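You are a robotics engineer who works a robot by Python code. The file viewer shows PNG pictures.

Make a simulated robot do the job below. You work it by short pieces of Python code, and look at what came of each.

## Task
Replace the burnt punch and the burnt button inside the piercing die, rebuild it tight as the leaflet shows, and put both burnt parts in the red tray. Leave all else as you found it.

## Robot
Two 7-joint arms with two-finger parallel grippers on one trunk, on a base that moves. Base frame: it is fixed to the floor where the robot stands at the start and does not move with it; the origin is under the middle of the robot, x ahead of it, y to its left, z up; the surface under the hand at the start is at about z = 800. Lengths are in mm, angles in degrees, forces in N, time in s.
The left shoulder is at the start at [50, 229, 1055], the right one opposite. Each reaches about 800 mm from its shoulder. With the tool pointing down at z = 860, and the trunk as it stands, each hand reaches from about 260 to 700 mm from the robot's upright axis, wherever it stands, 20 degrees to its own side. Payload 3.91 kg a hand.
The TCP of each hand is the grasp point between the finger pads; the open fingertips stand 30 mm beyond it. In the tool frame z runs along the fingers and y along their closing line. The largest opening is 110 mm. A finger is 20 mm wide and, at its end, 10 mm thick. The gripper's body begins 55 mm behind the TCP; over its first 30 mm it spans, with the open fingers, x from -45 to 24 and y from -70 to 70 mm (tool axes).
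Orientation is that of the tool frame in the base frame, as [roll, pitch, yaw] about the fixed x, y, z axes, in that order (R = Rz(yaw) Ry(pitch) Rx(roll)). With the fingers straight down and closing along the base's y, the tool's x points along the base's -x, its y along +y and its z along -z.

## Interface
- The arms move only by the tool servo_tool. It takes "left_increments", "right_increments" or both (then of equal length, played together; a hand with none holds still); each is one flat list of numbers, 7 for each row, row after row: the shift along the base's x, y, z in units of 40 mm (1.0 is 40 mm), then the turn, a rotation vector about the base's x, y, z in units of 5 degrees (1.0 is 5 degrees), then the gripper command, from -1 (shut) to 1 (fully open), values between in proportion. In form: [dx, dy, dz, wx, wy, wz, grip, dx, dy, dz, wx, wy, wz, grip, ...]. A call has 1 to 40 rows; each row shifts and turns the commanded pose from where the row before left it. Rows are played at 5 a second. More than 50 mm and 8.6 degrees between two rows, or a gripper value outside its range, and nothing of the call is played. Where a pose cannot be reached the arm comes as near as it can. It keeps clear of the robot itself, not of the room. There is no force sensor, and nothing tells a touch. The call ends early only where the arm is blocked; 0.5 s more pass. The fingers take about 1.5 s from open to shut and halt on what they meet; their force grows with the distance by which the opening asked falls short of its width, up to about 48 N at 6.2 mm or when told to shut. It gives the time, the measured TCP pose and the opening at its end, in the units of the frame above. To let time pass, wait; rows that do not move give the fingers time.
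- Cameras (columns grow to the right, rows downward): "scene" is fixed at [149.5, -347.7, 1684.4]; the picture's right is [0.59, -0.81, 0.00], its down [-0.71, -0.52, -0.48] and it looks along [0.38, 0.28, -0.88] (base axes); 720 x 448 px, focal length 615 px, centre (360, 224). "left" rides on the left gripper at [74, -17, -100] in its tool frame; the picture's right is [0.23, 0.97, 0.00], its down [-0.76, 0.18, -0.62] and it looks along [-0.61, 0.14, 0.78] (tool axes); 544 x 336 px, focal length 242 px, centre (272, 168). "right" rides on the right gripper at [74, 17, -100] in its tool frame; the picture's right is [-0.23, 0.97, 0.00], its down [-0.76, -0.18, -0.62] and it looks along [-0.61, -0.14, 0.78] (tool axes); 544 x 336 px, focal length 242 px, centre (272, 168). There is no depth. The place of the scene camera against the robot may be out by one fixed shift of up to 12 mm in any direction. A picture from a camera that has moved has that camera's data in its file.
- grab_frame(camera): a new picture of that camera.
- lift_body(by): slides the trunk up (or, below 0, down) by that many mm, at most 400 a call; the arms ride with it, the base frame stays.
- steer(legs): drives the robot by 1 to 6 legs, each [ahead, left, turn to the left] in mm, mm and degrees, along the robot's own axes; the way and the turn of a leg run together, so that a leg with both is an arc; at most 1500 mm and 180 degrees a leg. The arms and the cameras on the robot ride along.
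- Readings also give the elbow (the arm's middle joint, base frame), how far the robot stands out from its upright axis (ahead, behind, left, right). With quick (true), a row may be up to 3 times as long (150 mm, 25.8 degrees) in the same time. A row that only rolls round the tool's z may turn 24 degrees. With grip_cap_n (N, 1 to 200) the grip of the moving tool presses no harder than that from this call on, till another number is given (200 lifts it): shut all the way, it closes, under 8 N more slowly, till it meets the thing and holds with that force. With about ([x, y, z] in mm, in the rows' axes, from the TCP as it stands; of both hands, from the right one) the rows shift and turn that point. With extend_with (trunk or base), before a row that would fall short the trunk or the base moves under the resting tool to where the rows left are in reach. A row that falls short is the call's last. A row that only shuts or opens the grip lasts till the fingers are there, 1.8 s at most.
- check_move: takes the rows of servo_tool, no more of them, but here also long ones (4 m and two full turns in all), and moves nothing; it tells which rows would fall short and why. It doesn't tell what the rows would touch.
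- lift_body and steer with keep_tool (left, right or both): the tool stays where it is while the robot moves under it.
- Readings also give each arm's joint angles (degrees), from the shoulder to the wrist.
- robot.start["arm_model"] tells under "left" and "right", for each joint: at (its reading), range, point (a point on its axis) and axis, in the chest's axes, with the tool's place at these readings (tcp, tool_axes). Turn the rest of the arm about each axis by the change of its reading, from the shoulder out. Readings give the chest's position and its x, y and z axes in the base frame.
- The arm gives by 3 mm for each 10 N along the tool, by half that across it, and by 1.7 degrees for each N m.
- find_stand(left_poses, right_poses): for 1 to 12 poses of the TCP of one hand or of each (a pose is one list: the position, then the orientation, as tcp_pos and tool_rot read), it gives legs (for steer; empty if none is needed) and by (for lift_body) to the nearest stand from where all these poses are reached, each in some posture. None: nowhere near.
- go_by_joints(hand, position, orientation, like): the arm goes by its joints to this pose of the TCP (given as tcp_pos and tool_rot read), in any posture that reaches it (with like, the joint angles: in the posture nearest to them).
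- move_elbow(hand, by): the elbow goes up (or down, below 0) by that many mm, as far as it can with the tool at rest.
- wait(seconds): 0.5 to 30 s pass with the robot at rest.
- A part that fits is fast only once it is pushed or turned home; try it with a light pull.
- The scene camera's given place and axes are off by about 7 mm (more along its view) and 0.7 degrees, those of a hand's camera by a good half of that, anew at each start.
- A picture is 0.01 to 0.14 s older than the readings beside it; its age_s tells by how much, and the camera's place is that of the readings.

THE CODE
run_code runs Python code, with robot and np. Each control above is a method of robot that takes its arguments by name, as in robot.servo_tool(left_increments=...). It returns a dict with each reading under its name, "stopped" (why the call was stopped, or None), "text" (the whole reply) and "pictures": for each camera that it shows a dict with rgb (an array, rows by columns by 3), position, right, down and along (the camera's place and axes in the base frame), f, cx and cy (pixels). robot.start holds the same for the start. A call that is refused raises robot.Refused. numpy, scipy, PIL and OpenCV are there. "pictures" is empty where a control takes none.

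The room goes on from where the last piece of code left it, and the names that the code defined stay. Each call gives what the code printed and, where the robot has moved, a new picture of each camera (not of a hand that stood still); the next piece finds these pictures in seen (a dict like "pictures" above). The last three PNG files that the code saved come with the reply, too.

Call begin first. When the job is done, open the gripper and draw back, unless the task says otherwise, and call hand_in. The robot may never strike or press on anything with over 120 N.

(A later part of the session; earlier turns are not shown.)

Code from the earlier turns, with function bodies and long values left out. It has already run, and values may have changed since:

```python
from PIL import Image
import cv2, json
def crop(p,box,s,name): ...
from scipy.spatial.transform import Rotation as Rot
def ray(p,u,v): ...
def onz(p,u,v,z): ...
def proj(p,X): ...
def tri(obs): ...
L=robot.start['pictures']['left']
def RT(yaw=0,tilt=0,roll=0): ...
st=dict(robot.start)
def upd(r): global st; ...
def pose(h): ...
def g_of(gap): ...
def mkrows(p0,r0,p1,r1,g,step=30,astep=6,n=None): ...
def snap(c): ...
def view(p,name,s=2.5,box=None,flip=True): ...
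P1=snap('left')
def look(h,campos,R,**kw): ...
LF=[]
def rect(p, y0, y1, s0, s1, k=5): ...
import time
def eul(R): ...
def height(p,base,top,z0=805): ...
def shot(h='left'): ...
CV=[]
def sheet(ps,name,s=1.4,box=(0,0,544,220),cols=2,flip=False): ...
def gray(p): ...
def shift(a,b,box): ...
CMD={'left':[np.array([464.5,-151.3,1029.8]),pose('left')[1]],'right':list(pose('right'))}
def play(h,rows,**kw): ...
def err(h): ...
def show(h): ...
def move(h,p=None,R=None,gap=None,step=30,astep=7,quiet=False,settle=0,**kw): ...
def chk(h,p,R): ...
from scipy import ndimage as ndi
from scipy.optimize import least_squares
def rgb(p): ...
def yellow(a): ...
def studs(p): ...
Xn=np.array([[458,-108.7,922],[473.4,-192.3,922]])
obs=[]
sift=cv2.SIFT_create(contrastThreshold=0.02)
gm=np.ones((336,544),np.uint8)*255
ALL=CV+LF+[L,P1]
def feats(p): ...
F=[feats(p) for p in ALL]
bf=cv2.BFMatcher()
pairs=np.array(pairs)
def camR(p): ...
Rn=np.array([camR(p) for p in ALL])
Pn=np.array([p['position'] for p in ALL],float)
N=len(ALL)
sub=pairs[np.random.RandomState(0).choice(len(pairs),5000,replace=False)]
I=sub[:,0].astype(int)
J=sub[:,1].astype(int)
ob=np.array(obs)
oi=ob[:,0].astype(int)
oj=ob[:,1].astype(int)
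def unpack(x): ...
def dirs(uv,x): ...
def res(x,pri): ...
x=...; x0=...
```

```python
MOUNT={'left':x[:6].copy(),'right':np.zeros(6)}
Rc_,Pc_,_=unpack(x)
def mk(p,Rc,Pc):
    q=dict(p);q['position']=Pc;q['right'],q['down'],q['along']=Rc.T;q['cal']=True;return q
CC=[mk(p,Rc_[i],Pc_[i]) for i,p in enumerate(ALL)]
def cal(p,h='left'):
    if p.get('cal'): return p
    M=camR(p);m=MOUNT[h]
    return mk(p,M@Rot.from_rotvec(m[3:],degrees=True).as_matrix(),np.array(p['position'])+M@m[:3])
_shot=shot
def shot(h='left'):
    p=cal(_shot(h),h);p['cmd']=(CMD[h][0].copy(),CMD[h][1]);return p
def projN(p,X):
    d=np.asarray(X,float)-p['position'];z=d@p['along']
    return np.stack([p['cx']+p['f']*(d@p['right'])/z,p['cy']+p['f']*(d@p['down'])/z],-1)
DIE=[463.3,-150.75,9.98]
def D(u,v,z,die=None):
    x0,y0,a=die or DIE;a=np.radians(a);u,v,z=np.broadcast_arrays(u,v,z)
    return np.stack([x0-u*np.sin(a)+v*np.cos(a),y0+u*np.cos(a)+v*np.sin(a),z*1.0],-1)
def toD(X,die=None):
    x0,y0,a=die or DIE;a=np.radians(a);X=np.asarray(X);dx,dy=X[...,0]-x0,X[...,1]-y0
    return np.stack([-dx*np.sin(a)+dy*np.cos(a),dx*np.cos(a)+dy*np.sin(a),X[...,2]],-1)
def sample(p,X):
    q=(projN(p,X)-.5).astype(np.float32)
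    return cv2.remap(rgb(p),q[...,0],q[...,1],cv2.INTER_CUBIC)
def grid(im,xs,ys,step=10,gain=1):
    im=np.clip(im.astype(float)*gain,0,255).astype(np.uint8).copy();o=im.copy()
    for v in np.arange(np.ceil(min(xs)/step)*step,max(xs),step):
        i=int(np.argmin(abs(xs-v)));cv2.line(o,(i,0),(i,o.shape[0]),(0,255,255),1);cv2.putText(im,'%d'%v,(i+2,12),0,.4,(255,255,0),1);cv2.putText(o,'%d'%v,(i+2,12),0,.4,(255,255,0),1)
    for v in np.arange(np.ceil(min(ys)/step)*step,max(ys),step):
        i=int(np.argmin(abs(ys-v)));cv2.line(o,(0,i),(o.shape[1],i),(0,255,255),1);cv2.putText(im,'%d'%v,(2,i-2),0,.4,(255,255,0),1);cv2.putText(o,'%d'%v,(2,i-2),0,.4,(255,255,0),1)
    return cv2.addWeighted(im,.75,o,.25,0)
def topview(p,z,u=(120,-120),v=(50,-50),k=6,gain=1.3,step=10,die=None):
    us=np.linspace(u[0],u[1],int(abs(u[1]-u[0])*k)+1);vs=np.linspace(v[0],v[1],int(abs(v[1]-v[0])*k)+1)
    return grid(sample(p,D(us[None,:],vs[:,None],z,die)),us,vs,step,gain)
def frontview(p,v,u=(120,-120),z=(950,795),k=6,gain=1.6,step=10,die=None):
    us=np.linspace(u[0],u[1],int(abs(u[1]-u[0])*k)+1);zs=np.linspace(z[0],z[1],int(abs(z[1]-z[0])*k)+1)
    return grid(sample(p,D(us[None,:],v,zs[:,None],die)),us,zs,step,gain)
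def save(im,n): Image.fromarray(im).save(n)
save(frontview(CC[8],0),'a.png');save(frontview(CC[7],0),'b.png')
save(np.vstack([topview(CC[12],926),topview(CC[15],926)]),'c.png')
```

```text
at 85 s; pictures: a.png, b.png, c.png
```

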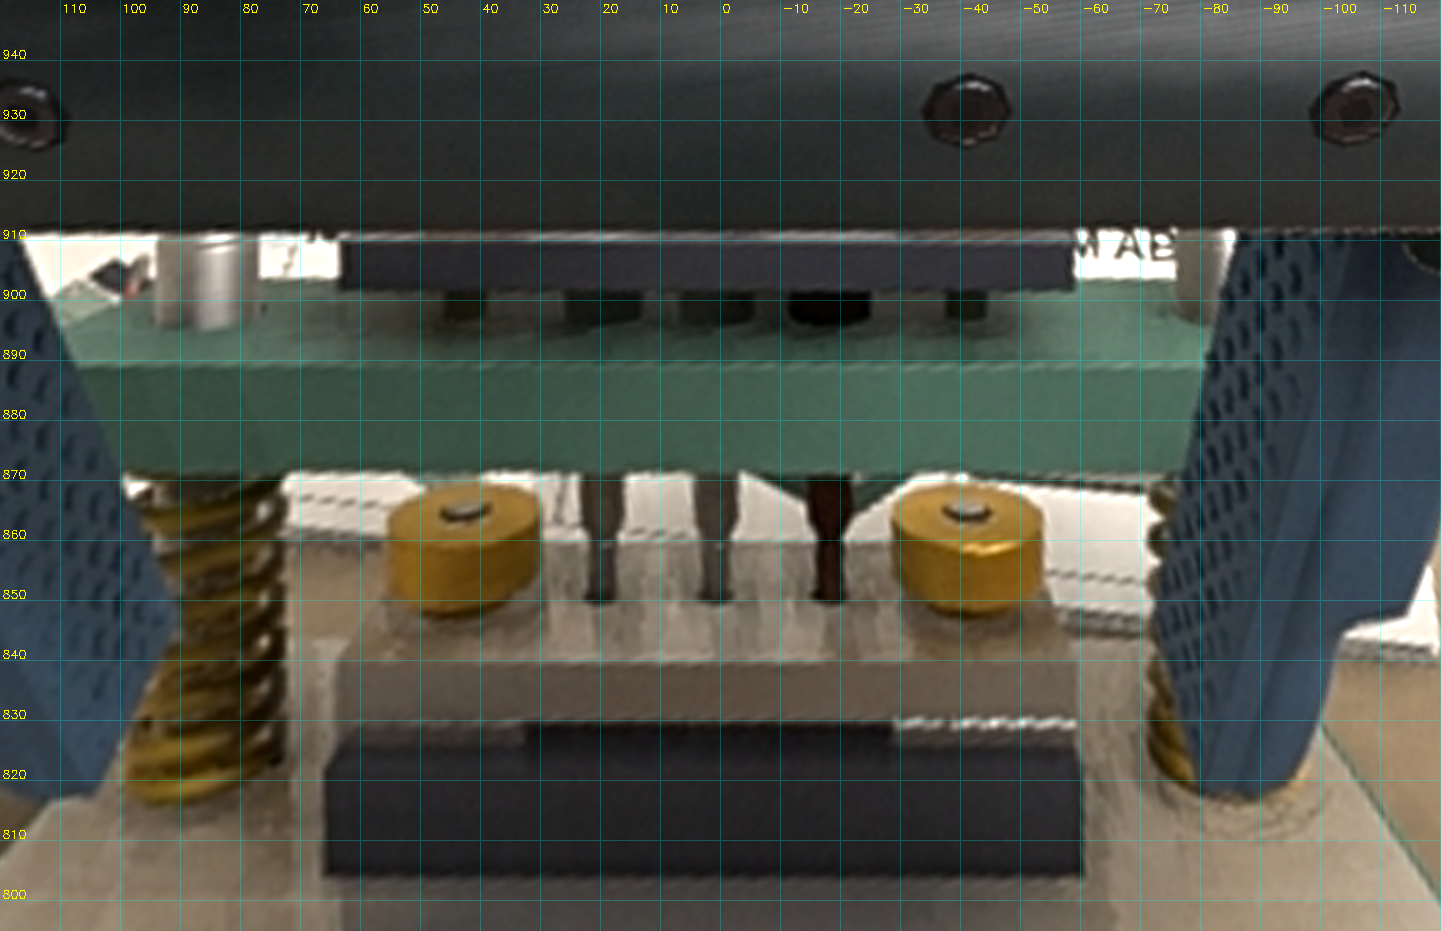

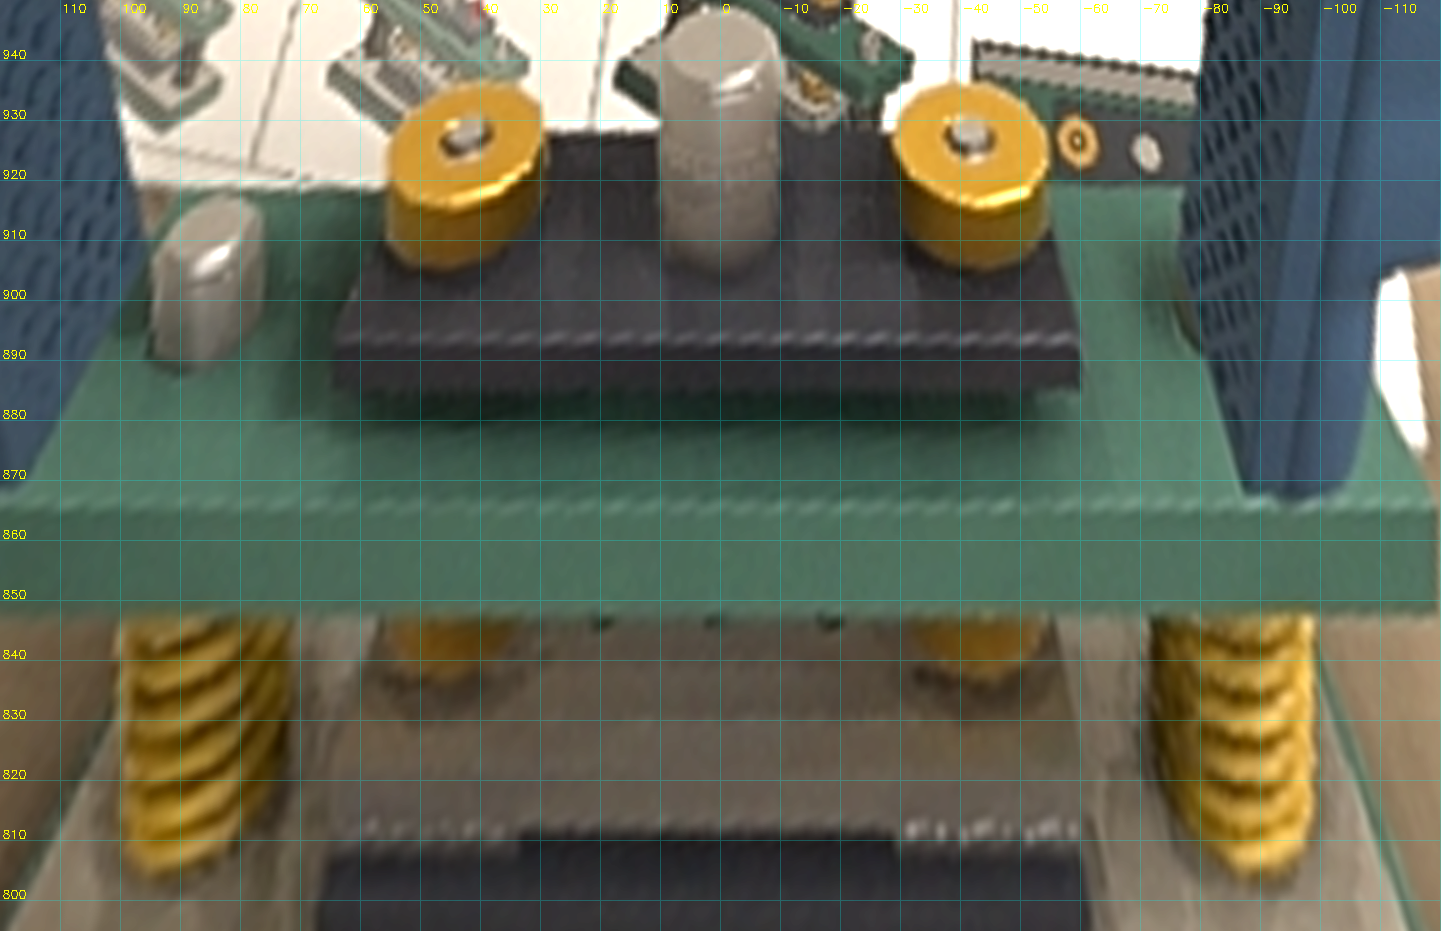

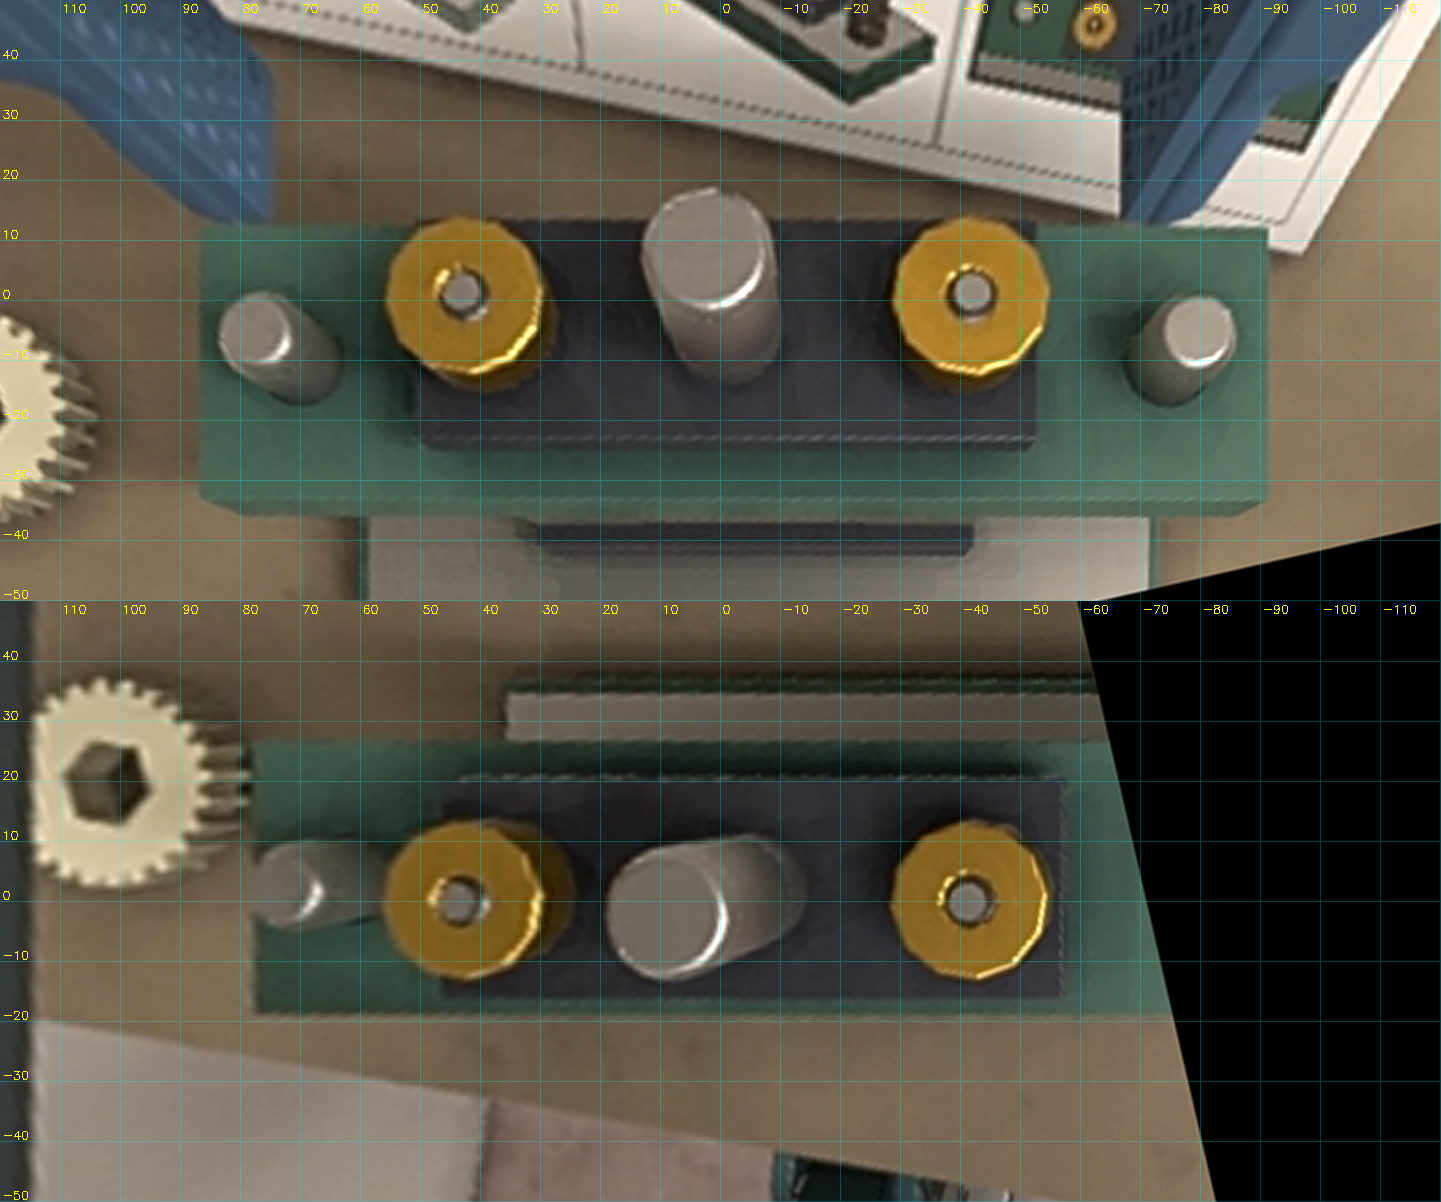

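```python
# primitives: ('box',frame,(u0,u1,v0,v1,z0,z1),flags) ; ('cyl',frame,(u,v,r,z0,z1),flags); frame=(x,y,yaw)
def prim_pts(pr,cam):
    k,fr,a,fl=pr;P=[];T=[]
    c=toD(cam,fr)
    def seg(p,q,n):
        p=np.array(p,float);q=np.array(q,float);t=np.linspace(.06,.94,n)[:,None];P.append(p+(q-p)*t);T.append(np.tile((q-p)/np.linalg.norm(q-p),(n,1)))
    if k=='box':
        u0,u1,v0,v1,z0,z1=a
        for z,f in((z1,'t'),(z0,'b')):
            if f in fl:
                seg((u0,v0,z),(u1,v0,z),24);seg((u0,v1,z),(u1,v1,z),24);seg((u0,v0,z),(u0,v1,z),10);seg((u1,v0,z),(u1,v1,z),10)
        if 's' in fl:
            for u in(u0,u1):
                for v in(v0,v1): seg((u,v,z0),(u,v,z1),4)
    else:
        u,v,r,z0,z1=a;th=np.linspace(0,2*np.pi,24,endpoint=False)
        for z,f in((z1,'t'),(z0,'b')):
            if f in fl:
                P.append(np.c_[u+r*np.cos(th),v+r*np.sin(th),np.full(24,z)]);T.append(np.c_[-np.sin(th),np.cos(th),0*th])
        if 's' in fl:
            d=c[:2]-[u,v];L_=np.linalg.norm(d);b=np.arctan2(d[1],d[0]);w=np.arccos(min(r/L_,1))
            for s in(1,-1):
                q=(u+r*np.cos(b+s*w),v+r*np.sin(b+s*w));seg((*q,z0),(*q,z1),6)
    if not P: return np.zeros((0,3)),np.zeros((0,3))
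    P=np.vstack(P);T=np.vstack(T)
    return D(*P.T,fr),D(*(P+T).T,fr)
def occl(prs,cam,X,eps=.6):
    occ=np.zeros(len(X),bool)
    for k,fr,a,fl in prs:
        if 'h' in fl: continue
        o=toD(X,fr);d=toD(cam,fr)-o;d=np.where(abs(d)<1e-9,1e-9,d)
        if k=='box':
            lo=np.array([a[0],a[2],a[4]])+eps*.2;hi=np.array([a[1],a[3],a[5]])-eps*.2
            t0=(lo-o)/d;t1=(hi-o)/d;tn=np.minimum(t0,t1).max(1);tf=np.maximum(t0,t1).min(1)
        else:
            q=o[:,:2]-a[:2];A=(d[:,:2]**2).sum(1);B=(q*d[:,:2]).sum(1);Cc=(q**2).sum(1)-(a[2]-eps*.2)**2;ds=B*B-A*Cc;s=np.sqrt(np.maximum(ds,0))
            t0=(a[3]+eps*.2-o[:,2])/d[:,2];t1=(a[4]-eps*.2-o[:,2])/d[:,2]
            tn=np.maximum((-B-s)/A,np.minimum(t0,t1));tf=np.minimum((-B+s)/A,np.maximum(t0,t1));tf=np.where(ds>0,tf,-1)
        occ|=(tf>np.maximum(tn,0))&(tn<1)
    return occ
def allpts(prs,cam):
    r=[prim_pts(p,cam) for p in prs];return np.vstack([a for a,b in r]),np.vstack([b for a,b in r])
def handmask(p):
    if p.get('hand','left')!='left' : return np.ones((336,544),bool)
    m=np.ones((336,544),np.uint8)
    cv2.fillPoly(m,[np.int32([(0,225),(40,178),(90,184),(440,235),(544,300),(544,336),(0,336)])],0)
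    a=rgb(p).astype(int);bl=(a[...,2]>a[...,0]*1.35+4)&(a[...,2]>a[...,1]*1.1)
    bl=ndi.binary_dilation(ndi.binary_closing(ndi.binary_opening(bl),iterations=2),iterations=3)
    return (m>0)&~bl
def find_edges(p,prs,w,thr=4):
    X,X2=allpts(prs,p['position']);q=projN(p,X);t=projN(p,X2)-q;t/=np.linalg.norm(t,axis=1,keepdims=True)+1e-9;n=np.c_[-t[:,1],t[:,0]]
    if '_m' not in p: p['_m']=handmask(p)
    ok=(q[:,0]>4)&(q[:,0]<p['rgb'].shape[1]-4)&(q[:,1]>3)&(q[:,1]<p['rgb'].shape[0]-4)&~occl(prs,p['position'],X)
    qi=np.clip(q.astype(int),0,[543,335]);ok&=p['_m'][qi[:,1],qi[:,0]]
    s=np.arange(-w-.5,w+.51,.25);im=rgb(p).astype(np.float32);pf=0
    for dt in(-.7,0,.7):
        Q=(q[:,None]+n[:,None]*s[None,:,None]+t[:,None]*dt-.5).astype(np.float32)
        pf=pf+cv2.remap(im,Q[...,0],Q[...,1],cv2.INTER_CUBIC)/3
    g=np.linalg.norm(pf[:,4:]-pf[:,:-4],axis=2);sc=s[2:-2]
    i=np.argmax(g*np.exp(-.5*(sc/w)**2),1)
    for _ in range(3):
        ar=np.arange(len(i));i=np.where((i<len(sc)-1)&(g[ar,np.minimum(i+1,len(sc)-1)]>g[ar,i]),i+1,np.where((i>0)&(g[ar,np.maximum(i-1,0)]>g[ar,i]),i-1,i))
    ok&=(i>0)&(i<len(sc)-1)&(g[ar,i]>thr);i=np.clip(i,1,len(sc)-2)
    a,b,c=g[ar,i-1],g[ar,i],g[ar,i+1];off=sc[i]+.25*np.clip(.5*(a-c)/np.minimum(a-2*b+c,-1e-6),-.5,.5)
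    return ok,q+n*off[:,None],n
def fit(model,par,free,views,ws=(3,2,1.5),verbose=True,prior=3.):
    par=dict(par);x0=np.array([par[k] for k in free],float);x=x0.copy()
    for w in ws:
        par.update(zip(free,x));E=[find_edges(p,model(par),w) for p in views]
        def f(x):
            pp=dict(par);pp.update(zip(free,x));prs=model(pp)
            return np.concatenate([((projN(p,allpts(prs,p['position'])[0])-o)*n).sum(1)[ok] for p,(ok,o,n) in zip(views,E)]+[(x-x0)/prior*.3])
        so=least_squares(f,x,loss='cauchy',f_scale=.4 if w<3 else .8,max_nfev=12,diff_step=None,x_scale=1.0);x=so.x
    par.update(zip(free,x))
    if verbose: print({k:round(float(par[k]),2) for k in free},'n',len(so.fun),'med',round(float(np.median(abs(so.fun))),2))
    return par
def overlay(p,prs,name=None,s=4,box=None,flip=True,gain=1.2):
    X,_=allpts(prs,p['position']);q=projN(p,X)[~occl(prs,p['position'],X)]
    if box is None:
        lo=np.clip(q.min(0)-15,0,[543,335]).astype(int);hi=np.clip(q.max(0)+15,1,[544,336]).astype(int);box=(*lo,*hi)
    a=cv2.resize(rgb(p)[box[1]:box[3],box[0]:box[2]],None,fx=s,fy=s,interpolation=cv2.INTER_CUBIC);a=np.clip(a*float(gain),0,255).astype(np.uint8)
    for u,v in (q-box[:2])*s-.5: cv2.circle(a,(int(round(u)),int(round(v))),1,(255,0,255),-1)
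    if flip:a=a[::-1,::-1].copy()
    if name: save(a,name)
    return a
def full(q):
    fr=(q['x'],q['y'],q['a']);b=lambda l,w,z0,z1,fl:('box',fr,(-l,l,-w,w,z0,z1),fl)
    prs=[b(q['bl'],q['bw'],q['zt'],q['zb']-1,'bs'),b(q['bl']-2,q['bw']-2,q['zb']-1,q['zb'],'t'),b(q['dl'],q['dw'],q['zb'],q['zd'],'tbs'),b(q['dl'],q['sw'],q['zd'],q['zs'],'t'),
      b(q['tl'],q['tw'],q['z0'],q['z1'],'tbs'),b(q['kl'],q['kw'],q['z2'],q['z3'],'tbs'),('cyl',fr,(0,0,q['rs'],q['z3'],q['zsh']),'ts')]
    for s,k in((1,'rpl'),(-1,'rpr')):
        prs+=[('cyl',fr,(s*q['nu'],0,q['rn'],q['z3']+2,q['zn']),'ts'),('cyl',fr,(s*q['nu'],0,q['rn'],q['zs']+2,q['zn2']),'ts'),('cyl',fr,(s*q['pu'],0,q[k],q['z1'],q['zp']),'sb'),('cyl',fr,(s*q['pu'],0,q[k]-2,q['zp'],q['zp']+2),'t'),('cyl',fr,(s*q['pu'],0,13,q['zb'],q['z0']),'')]
    return prs
Q=dict(x=463.2,y=-150.2,a=10,bl=109,bw=45,zt=800,zb=821,dl=55,dw=25,zd=838,sw=20,zs=850,tl=107,tw=28,z0=882,z1=898,kl=55,kw=20,z2=906,z3=914,rs=10,zsh=941,nu=42,rn=13,zn=927,zn2=864,pu=85,rpl=8,rpr=8,zp=910)
overlay(CC[8],full(Q),'a.png');overlay(CC[9],full(Q),'b.png');overlay(CC[16],full(Q),'c.png',s=5)
```

```text
at 85 s; pictures: a.png, b.png, c.png
```

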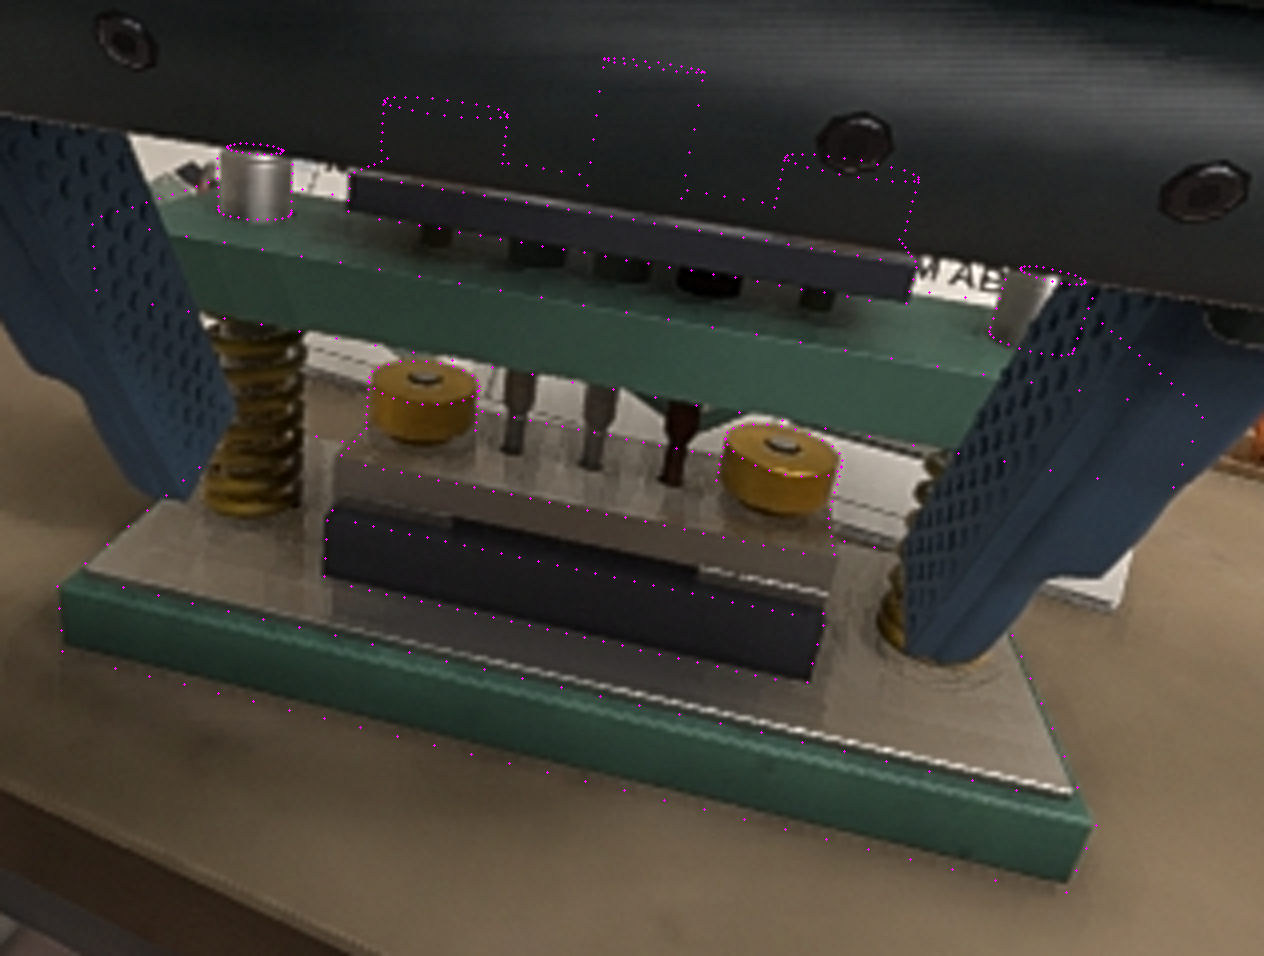

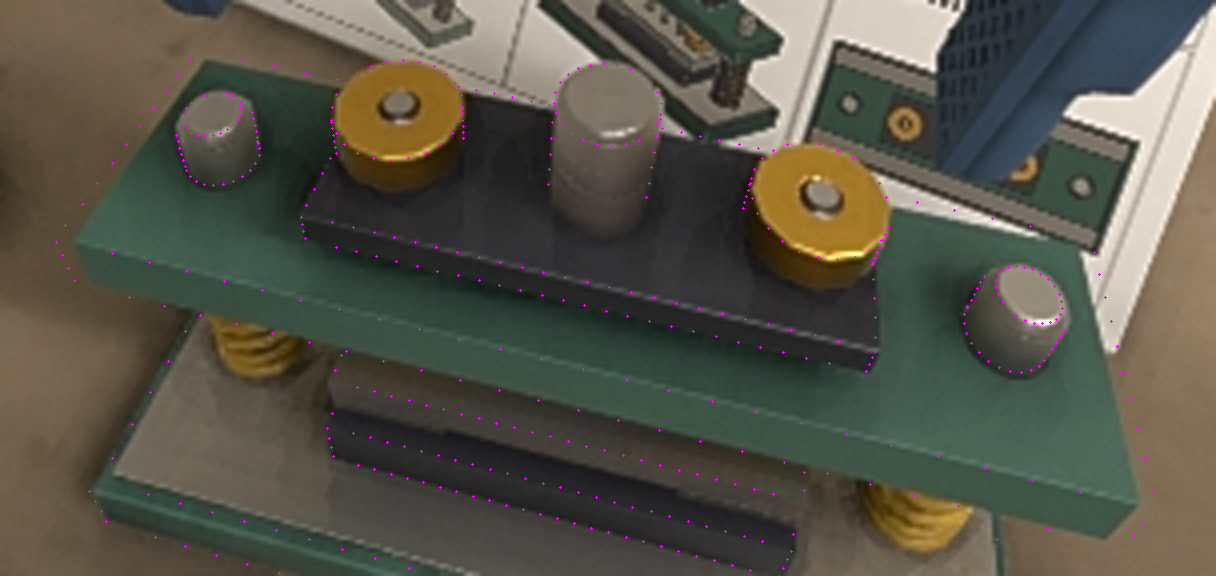

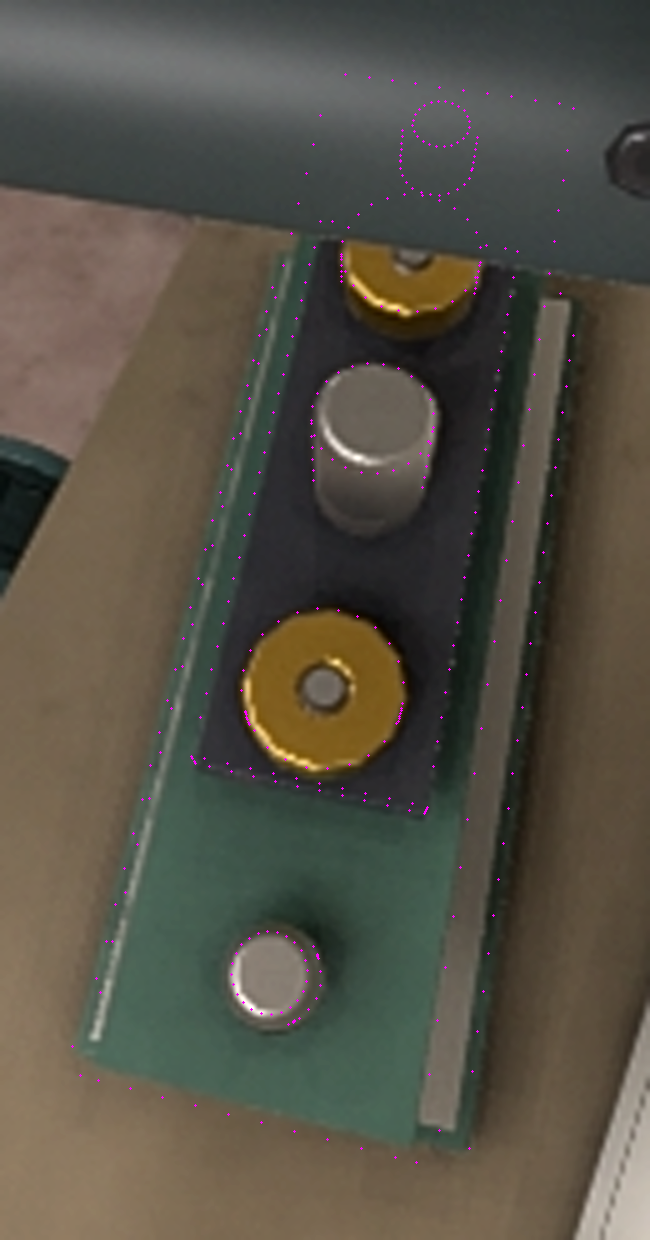

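```python
Q.update(tl=104,bl=107,bw=44,zt=803,zd=841,zs=851,sw=22,dw=26,zb=822,rpr=9)
t0=time.time()
Q=fit(full,Q,list(Q),CC[:23],ws=(3,2,1.5));print(time.time()-t0)
overlay(CC[8],full(Q),'a.png');overlay(CC[9],full(Q),'b.png');overlay(CC[7],full(Q),'c.png',s=5)
```

```text
{'x': 463.61, 'y': -150.37, 'a': 9.95, 'bl': 107.83, 'bw': 43.28, 'zt': 800.96, 'zb': 820.54, 'dl': 55.8, 'dw': 25.06, 'zd': 838.48, 'sw': 22.58, 'zs': 851.9, 'tl': 104.92, 'tw': 26.83, 'z0': 879.88, 'z1': 895.95, 'kl': 55.48, 'kw': 19.92, 'z2': 905.24, 'z3': 912.4, 'rs': 10.12, 'zsh': 940.76, 'nu': 41.97, 'rn': 12.79, 'zn': 926.82, 'zn2': 864.32, 'pu': 85.11, 'rpl': 8.19, 'rpr': 8.14, 'zp': 909.95} n 8607 med 0.22
134.78293919563293
at 85 s; pictures: a.png, b.png, c.png
```

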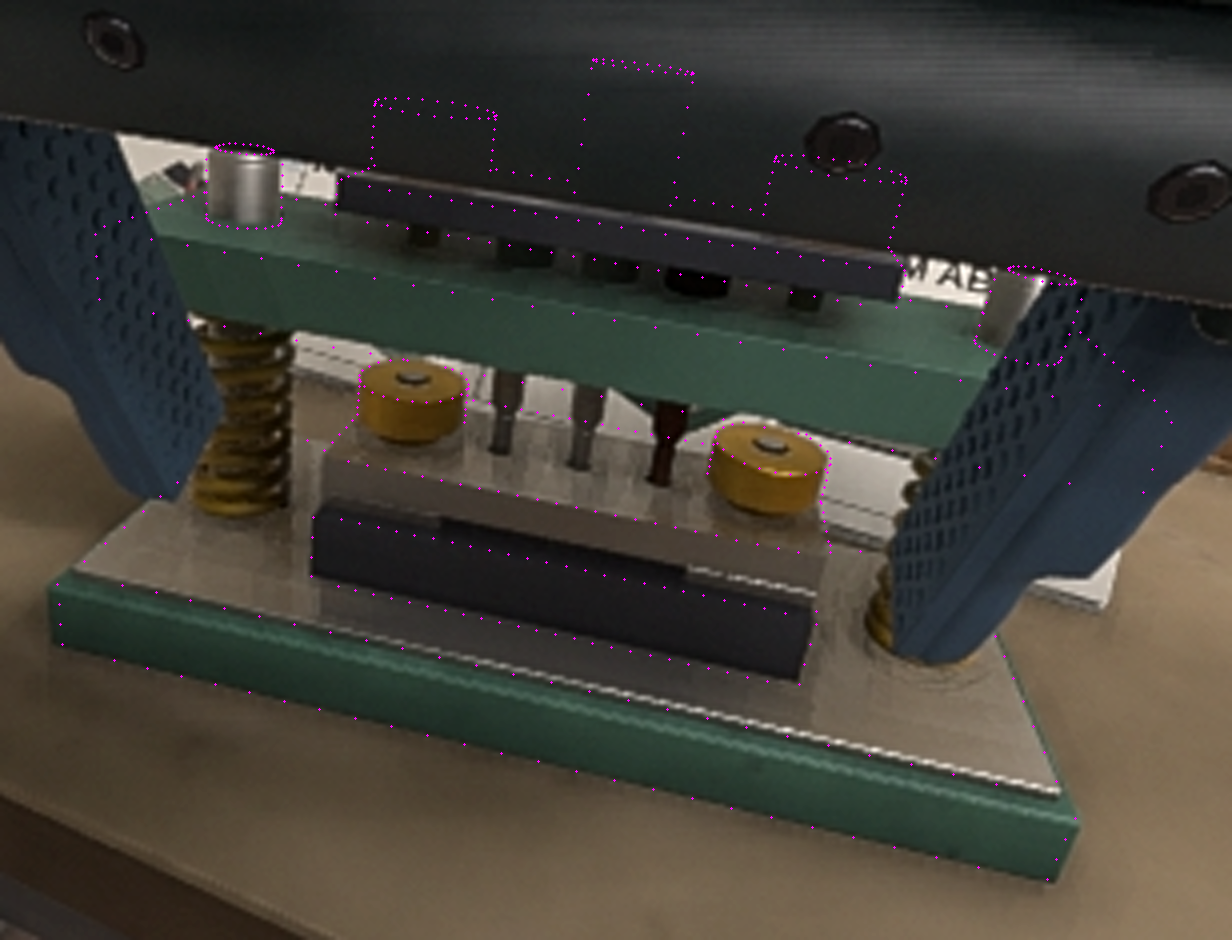

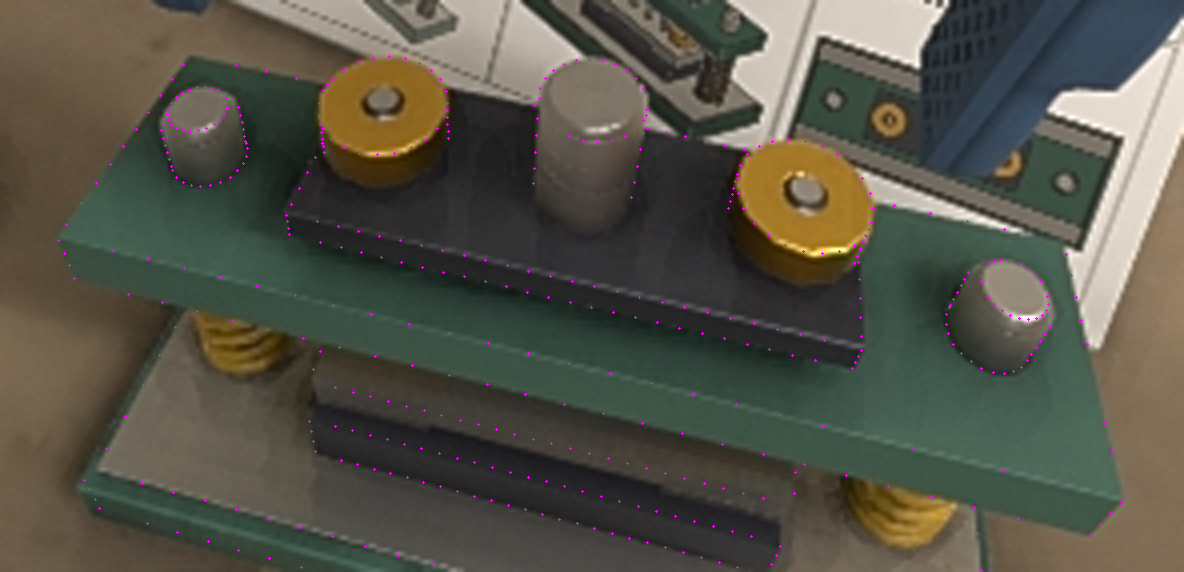

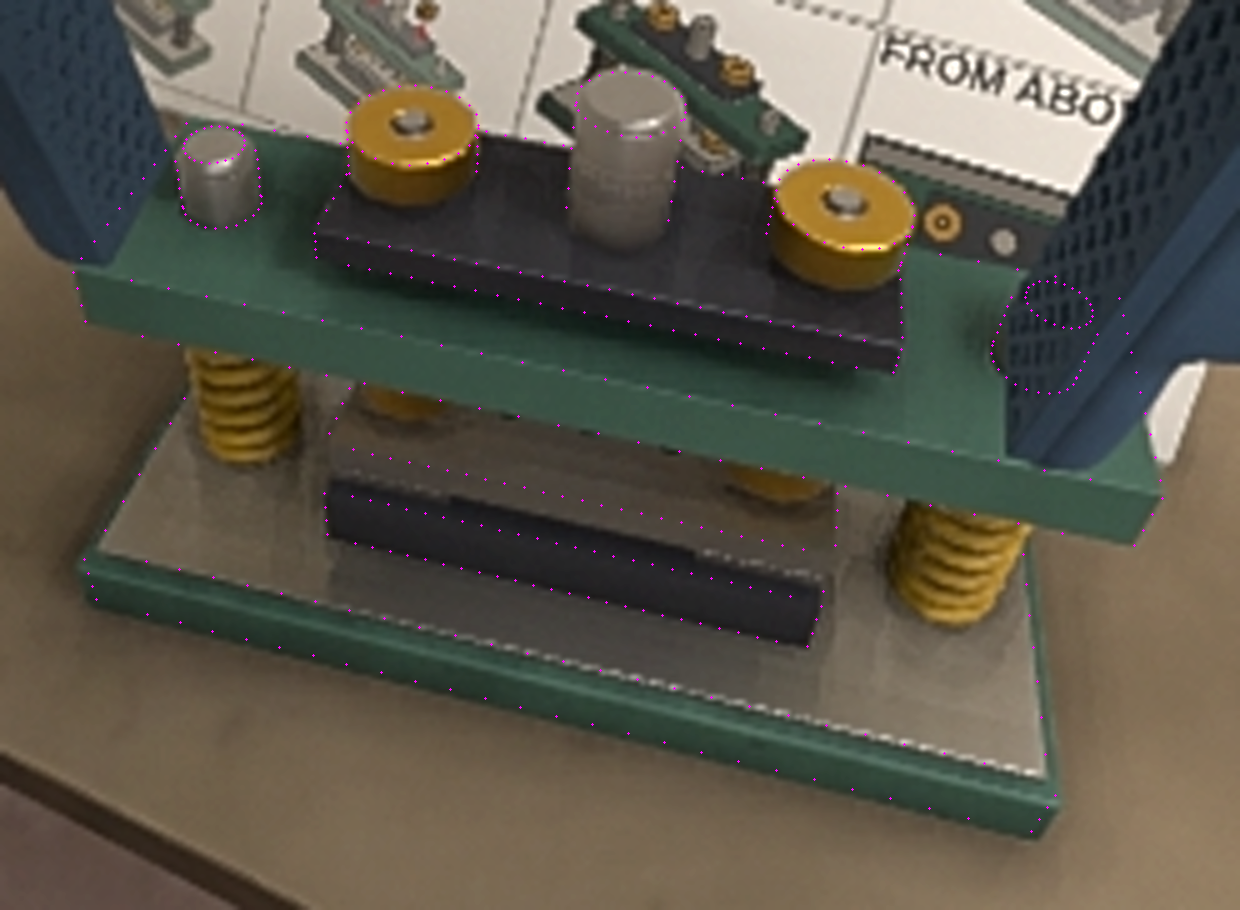

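```python
DIE=[Q['x'],Q['y'],Q['a']]
def grip(h,gap,cap=None,quiet=True):
    kw={} if cap is None else {'grip_cap_n':cap}
    play(h,[[0,0,0,0,0,0,g_of(gap)]],**kw)
    if not quiet: show(h)
    return st[h+'_finger_gap']
move('left',[400,-20,1020],RT(10,0),settle=.5)
FG=[]
for g in (110,60,30,0):
    grip('left',g);upd(robot.wait(seconds=.5));FG.append(shot());print(st['left_finger_gap'])
def toolview(p,xx,k=6):
    ys=np.linspace(-90,90,180*k+1);zs=np.linspace(-60,40,100*k+1)
    Y,Z=np.meshgrid(ys,zs);X=p['tcp']+p['R'].apply(np.c_[np.full(Y.size,xx),Y.ravel(),Z.ravel()]).reshape(*Y.shape,3)
    return grid(sample(p,X),ys,zs,10,1.8)
save(np.vstack([toolview(FG[0],10),toolview(FG[2],10)]),'a.png');save(np.vstack([toolview(FG[1],10),toolview(FG[3],10)]),'b.png')
```

```text
left cmd [ 400.  -20. 1020.] err [ 0.3  1.2 -1.8] [0.28 0.15 0.2 ] gap 109.8 q [109.8, 50.4, -82.6, 118.2, -67.5, 103.8, -98.7] t 88.4
109.8
59.4
29.8
0.0
at 93 s; pictures: scene, left, a.png, b.png
```

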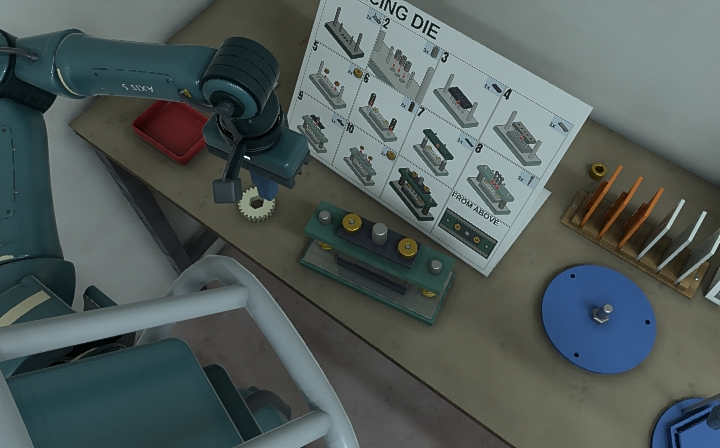

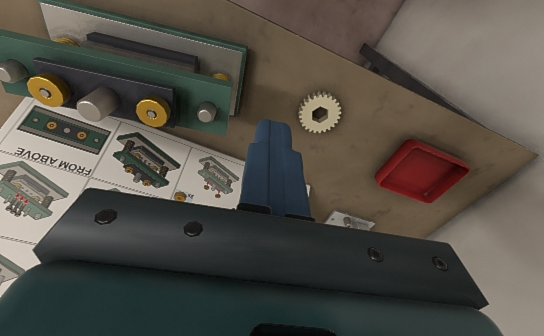

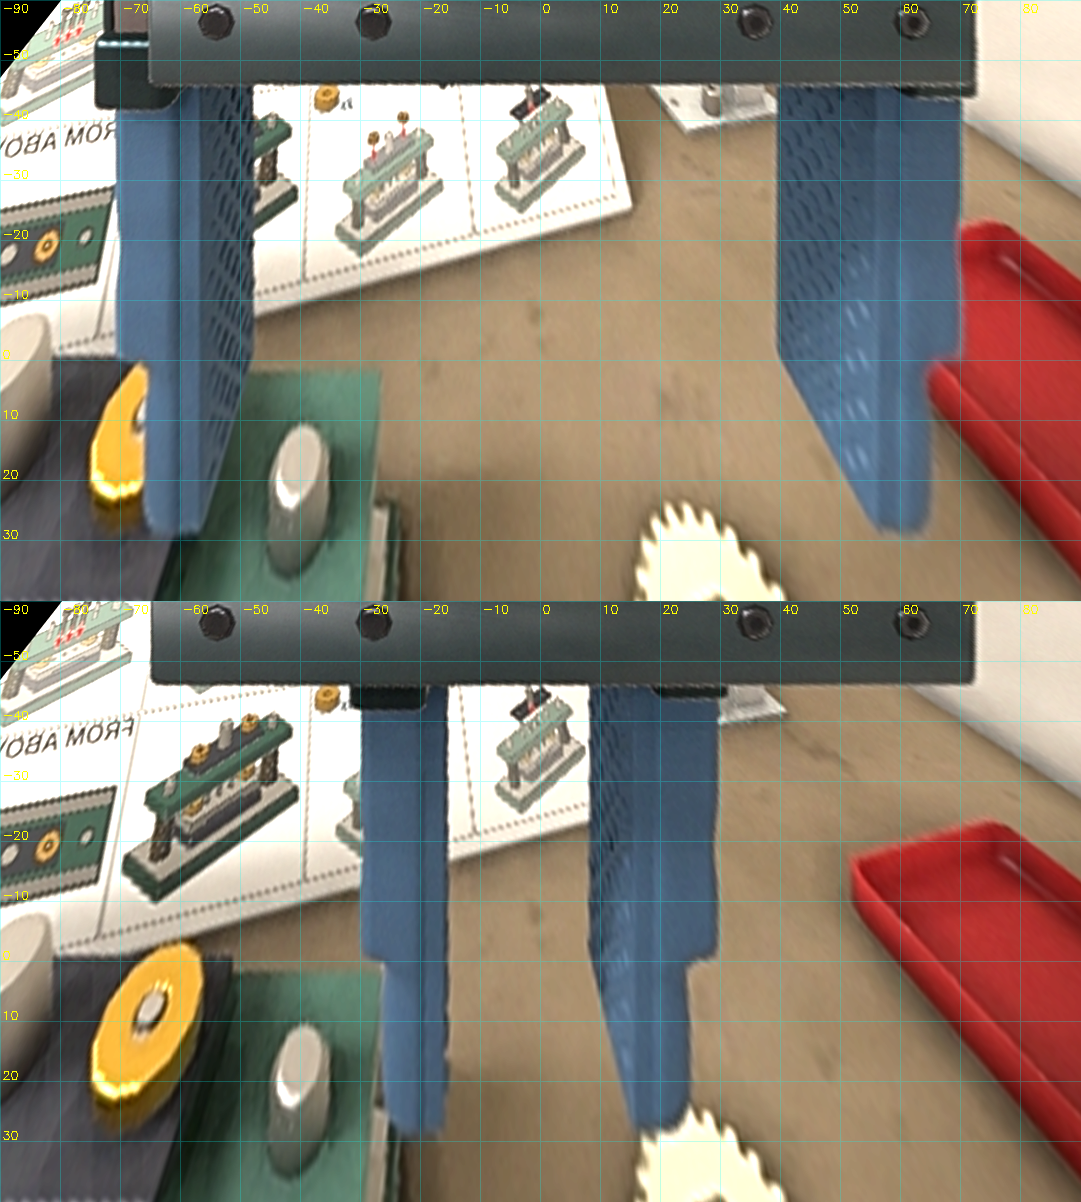

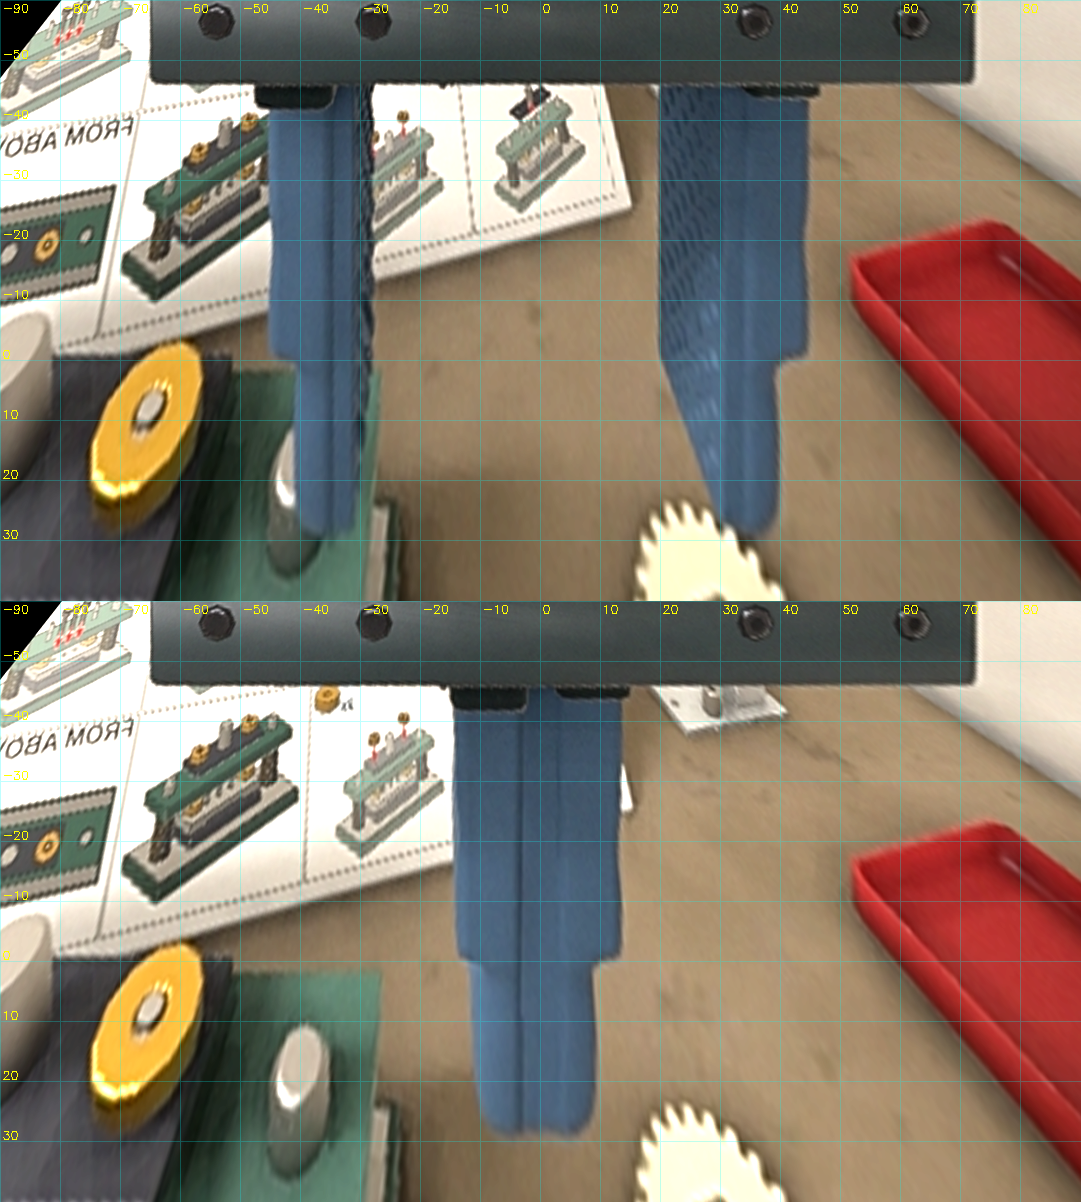

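```python
Q.update(sw=20,zs=850.5,dl=55.5,kl=55.3,z2=904.3,zt=800.6,bl=107.5,bw=43,rpl=8,rpr=8,pu=85,nu=42)
def fitcam(p,prs,ws=(4,2,1.5),rot=False,verbose=False):
    x=np.zeros(6);p0=p;M=camR(p)
    def ap(x):
        q=mk(p0,Rot.from_rotvec(x[3:],degrees=True).as_matrix()@M,p0['position']+x[:3]);return q
    p0['_m']=p0.get('_m',handmask(p0))
    for w in ws:
        q=ap(x);ok,o,n=find_edges(q,prs,w);X=allpts(prs,q['position'])[0][ok];o=o[ok];n=n[ok]
        f=lambda x:np.r_[((projN(ap(x),X)-o)*n).sum(1),x[:3]/3*.4,x[3:]/(0.06 if not rot else 1.)*.4*3]
        so=least_squares(f,x,loss='cauchy',f_scale=.4 if w<3 else 1.);x=so.x
    q=ap(x);dR=Rot.from_rotvec(x[3:],degrees=True)
    q['tcp']=q['position']+dR.apply(p0['tcp']-p0['position']);q['R']=dR*p0['R'];q['nfit']=(int(ok.sum()),round(float(np.median(abs(so.fun))),2))
    if verbose: print('fitcam',x,q['nfit'])
    return q
PRS=full(Q)
def loc(h='left',prs=None,**kw):
    p=fitcam(shot(h),prs or PRS,**kw);return p
grip('left',36)
NL=D(42,0,0);NR=D(-42,0,0)
move('left',[NL[0],NL[1],990],RT(-35),settle=.5)
p=loc(verbose=True);print(p['tcp'],p['tcp']-CMD['left'][0],(p['R']*RT(-35).inv()).as_rotvec(degrees=True));overlay(p,PRS,'a.png')
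```

```text
left cmd [ 456.35 -109.01  990.  ] err [-0.15  0.91  0.3 ] [-0.08  0.06 -0.1 ] gap 35.9 q [102.3, 31.7, -82.3, 104.0, -76.2, 101.0, -141.1] t 96.4
fitcam [ 0.58  1.81 -0.05 -0.   -0.13  0.  ] (435, 0.23)
[ 457.01 -106.29  990.41] [0.65 2.72 0.41] [-0.08 -0.07 -0.1 ]
at 96 s; pictures: scene, left, a.png
```

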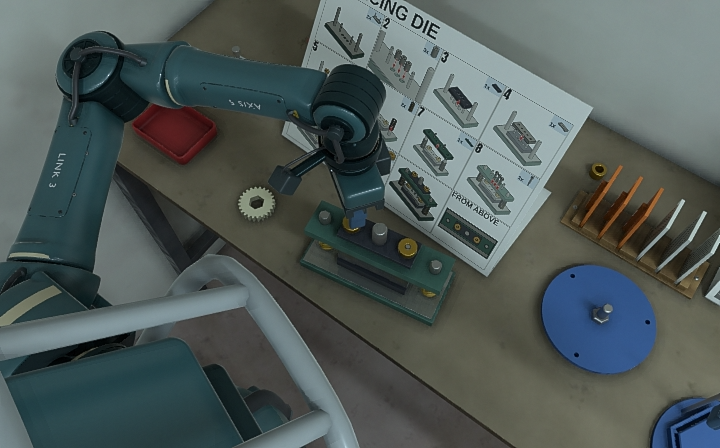

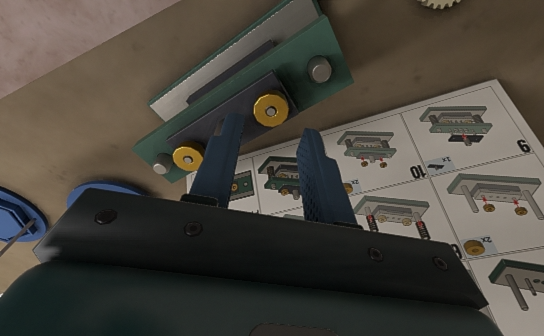

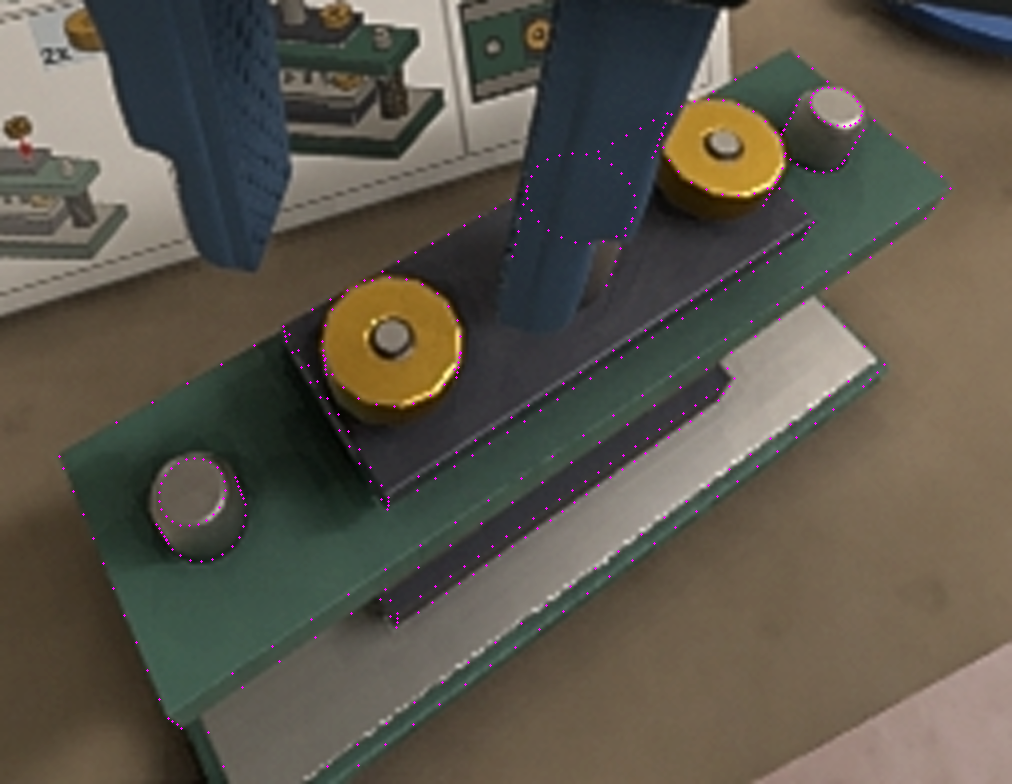

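```python
CMD['left'][0]=CMD['left'][0]+np.array([-.1,1.3,0])
def nudge(h,d,dR=None,settle=.5,**kw):
    R=CMD[h][1] if dR is None else dR*CMD[h][1]
    return move(h,CMD[h][0]+np.array(d,float),R,settle=settle,quiet=True,**kw)
def servo(T,h='left',prs=None,tol=.5,tolz=.7,n=6,meas=None,verbose=True,gain=.9):
    T=np.array(T,float)
    for i in range(n+1):
        p=loc(h,prs);e=T-(p['tcp'] if meas is None else meas(p))
        if verbose: print('  e',e,p['nfit'])
        if (np.hypot(*e[:2])<tol and abs(e[2])<tolz) or i==n: break
        if np.linalg.norm(e)>7: raise RuntimeError('large error')
        nudge(h,e*gain)
    return p
move('left',[NL[0],NL[1],962],RT(-35),settle=.5)
p=servo([NL[0],NL[1],962],tol=.8,tolz=1)
nudge('left',[0,0,-17],step=10)
p=servo([NL[0],NL[1],945]);overlay(p,PRS,'a.png');show('left')
```

```text
left cmd [ 456.35 -109.01  962.  ] err [ 1.15  0.01 -0.7 ] [-0.   0.  -0.1] gap 35.9 q [99.9, 32.2, -84.8, 105.6, -78.9, 97.8, -140.8] t 97.5
  e [-1.81 -0.28  0.99] (410, 0.24)
  e [-0.85  0.34 -1.12] (400, 0.22)
  e [ 1.76 -1.86  1.53] (404, 0.2)
  e [ 0.96  0.47 -0.79] (403, 0.23)
  e [ 0.19  1.45 -0.51] (411, 0.24)
  e [ 0.18 -0.17 -1.91] (402, 0.23)
  e [0.43 0.08 1.01] (395, 0.23)
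  e [ 0.17 -0.22  2.35] (386, 0.27)
  e [-0.8   0.08  0.6 ] (392, 0.26)
  e [-0.79  0.92 -0.28] (385, 0.25)
  e [ 0.08  0.55 -0.66] (388, 0.25)
  e [ 0.04  0.6  -0.65] (387, 0.24)
  e [ 1.3  -1.32  2.21] (381, 0.25)
  e [-0.92  0.33 -2.28] (386, 0.22)
left cmd [ 456.73 -108.49  946.59] err [-0.03  0.49 -0.59] [-0.  -0.  -0.1] gap 35.9 q [98.1, 32.6, -85.5, 106.5, -80.8, 96.5, -140.6] t 110.5
at 111 s; pictures: scene, left, a.png
```

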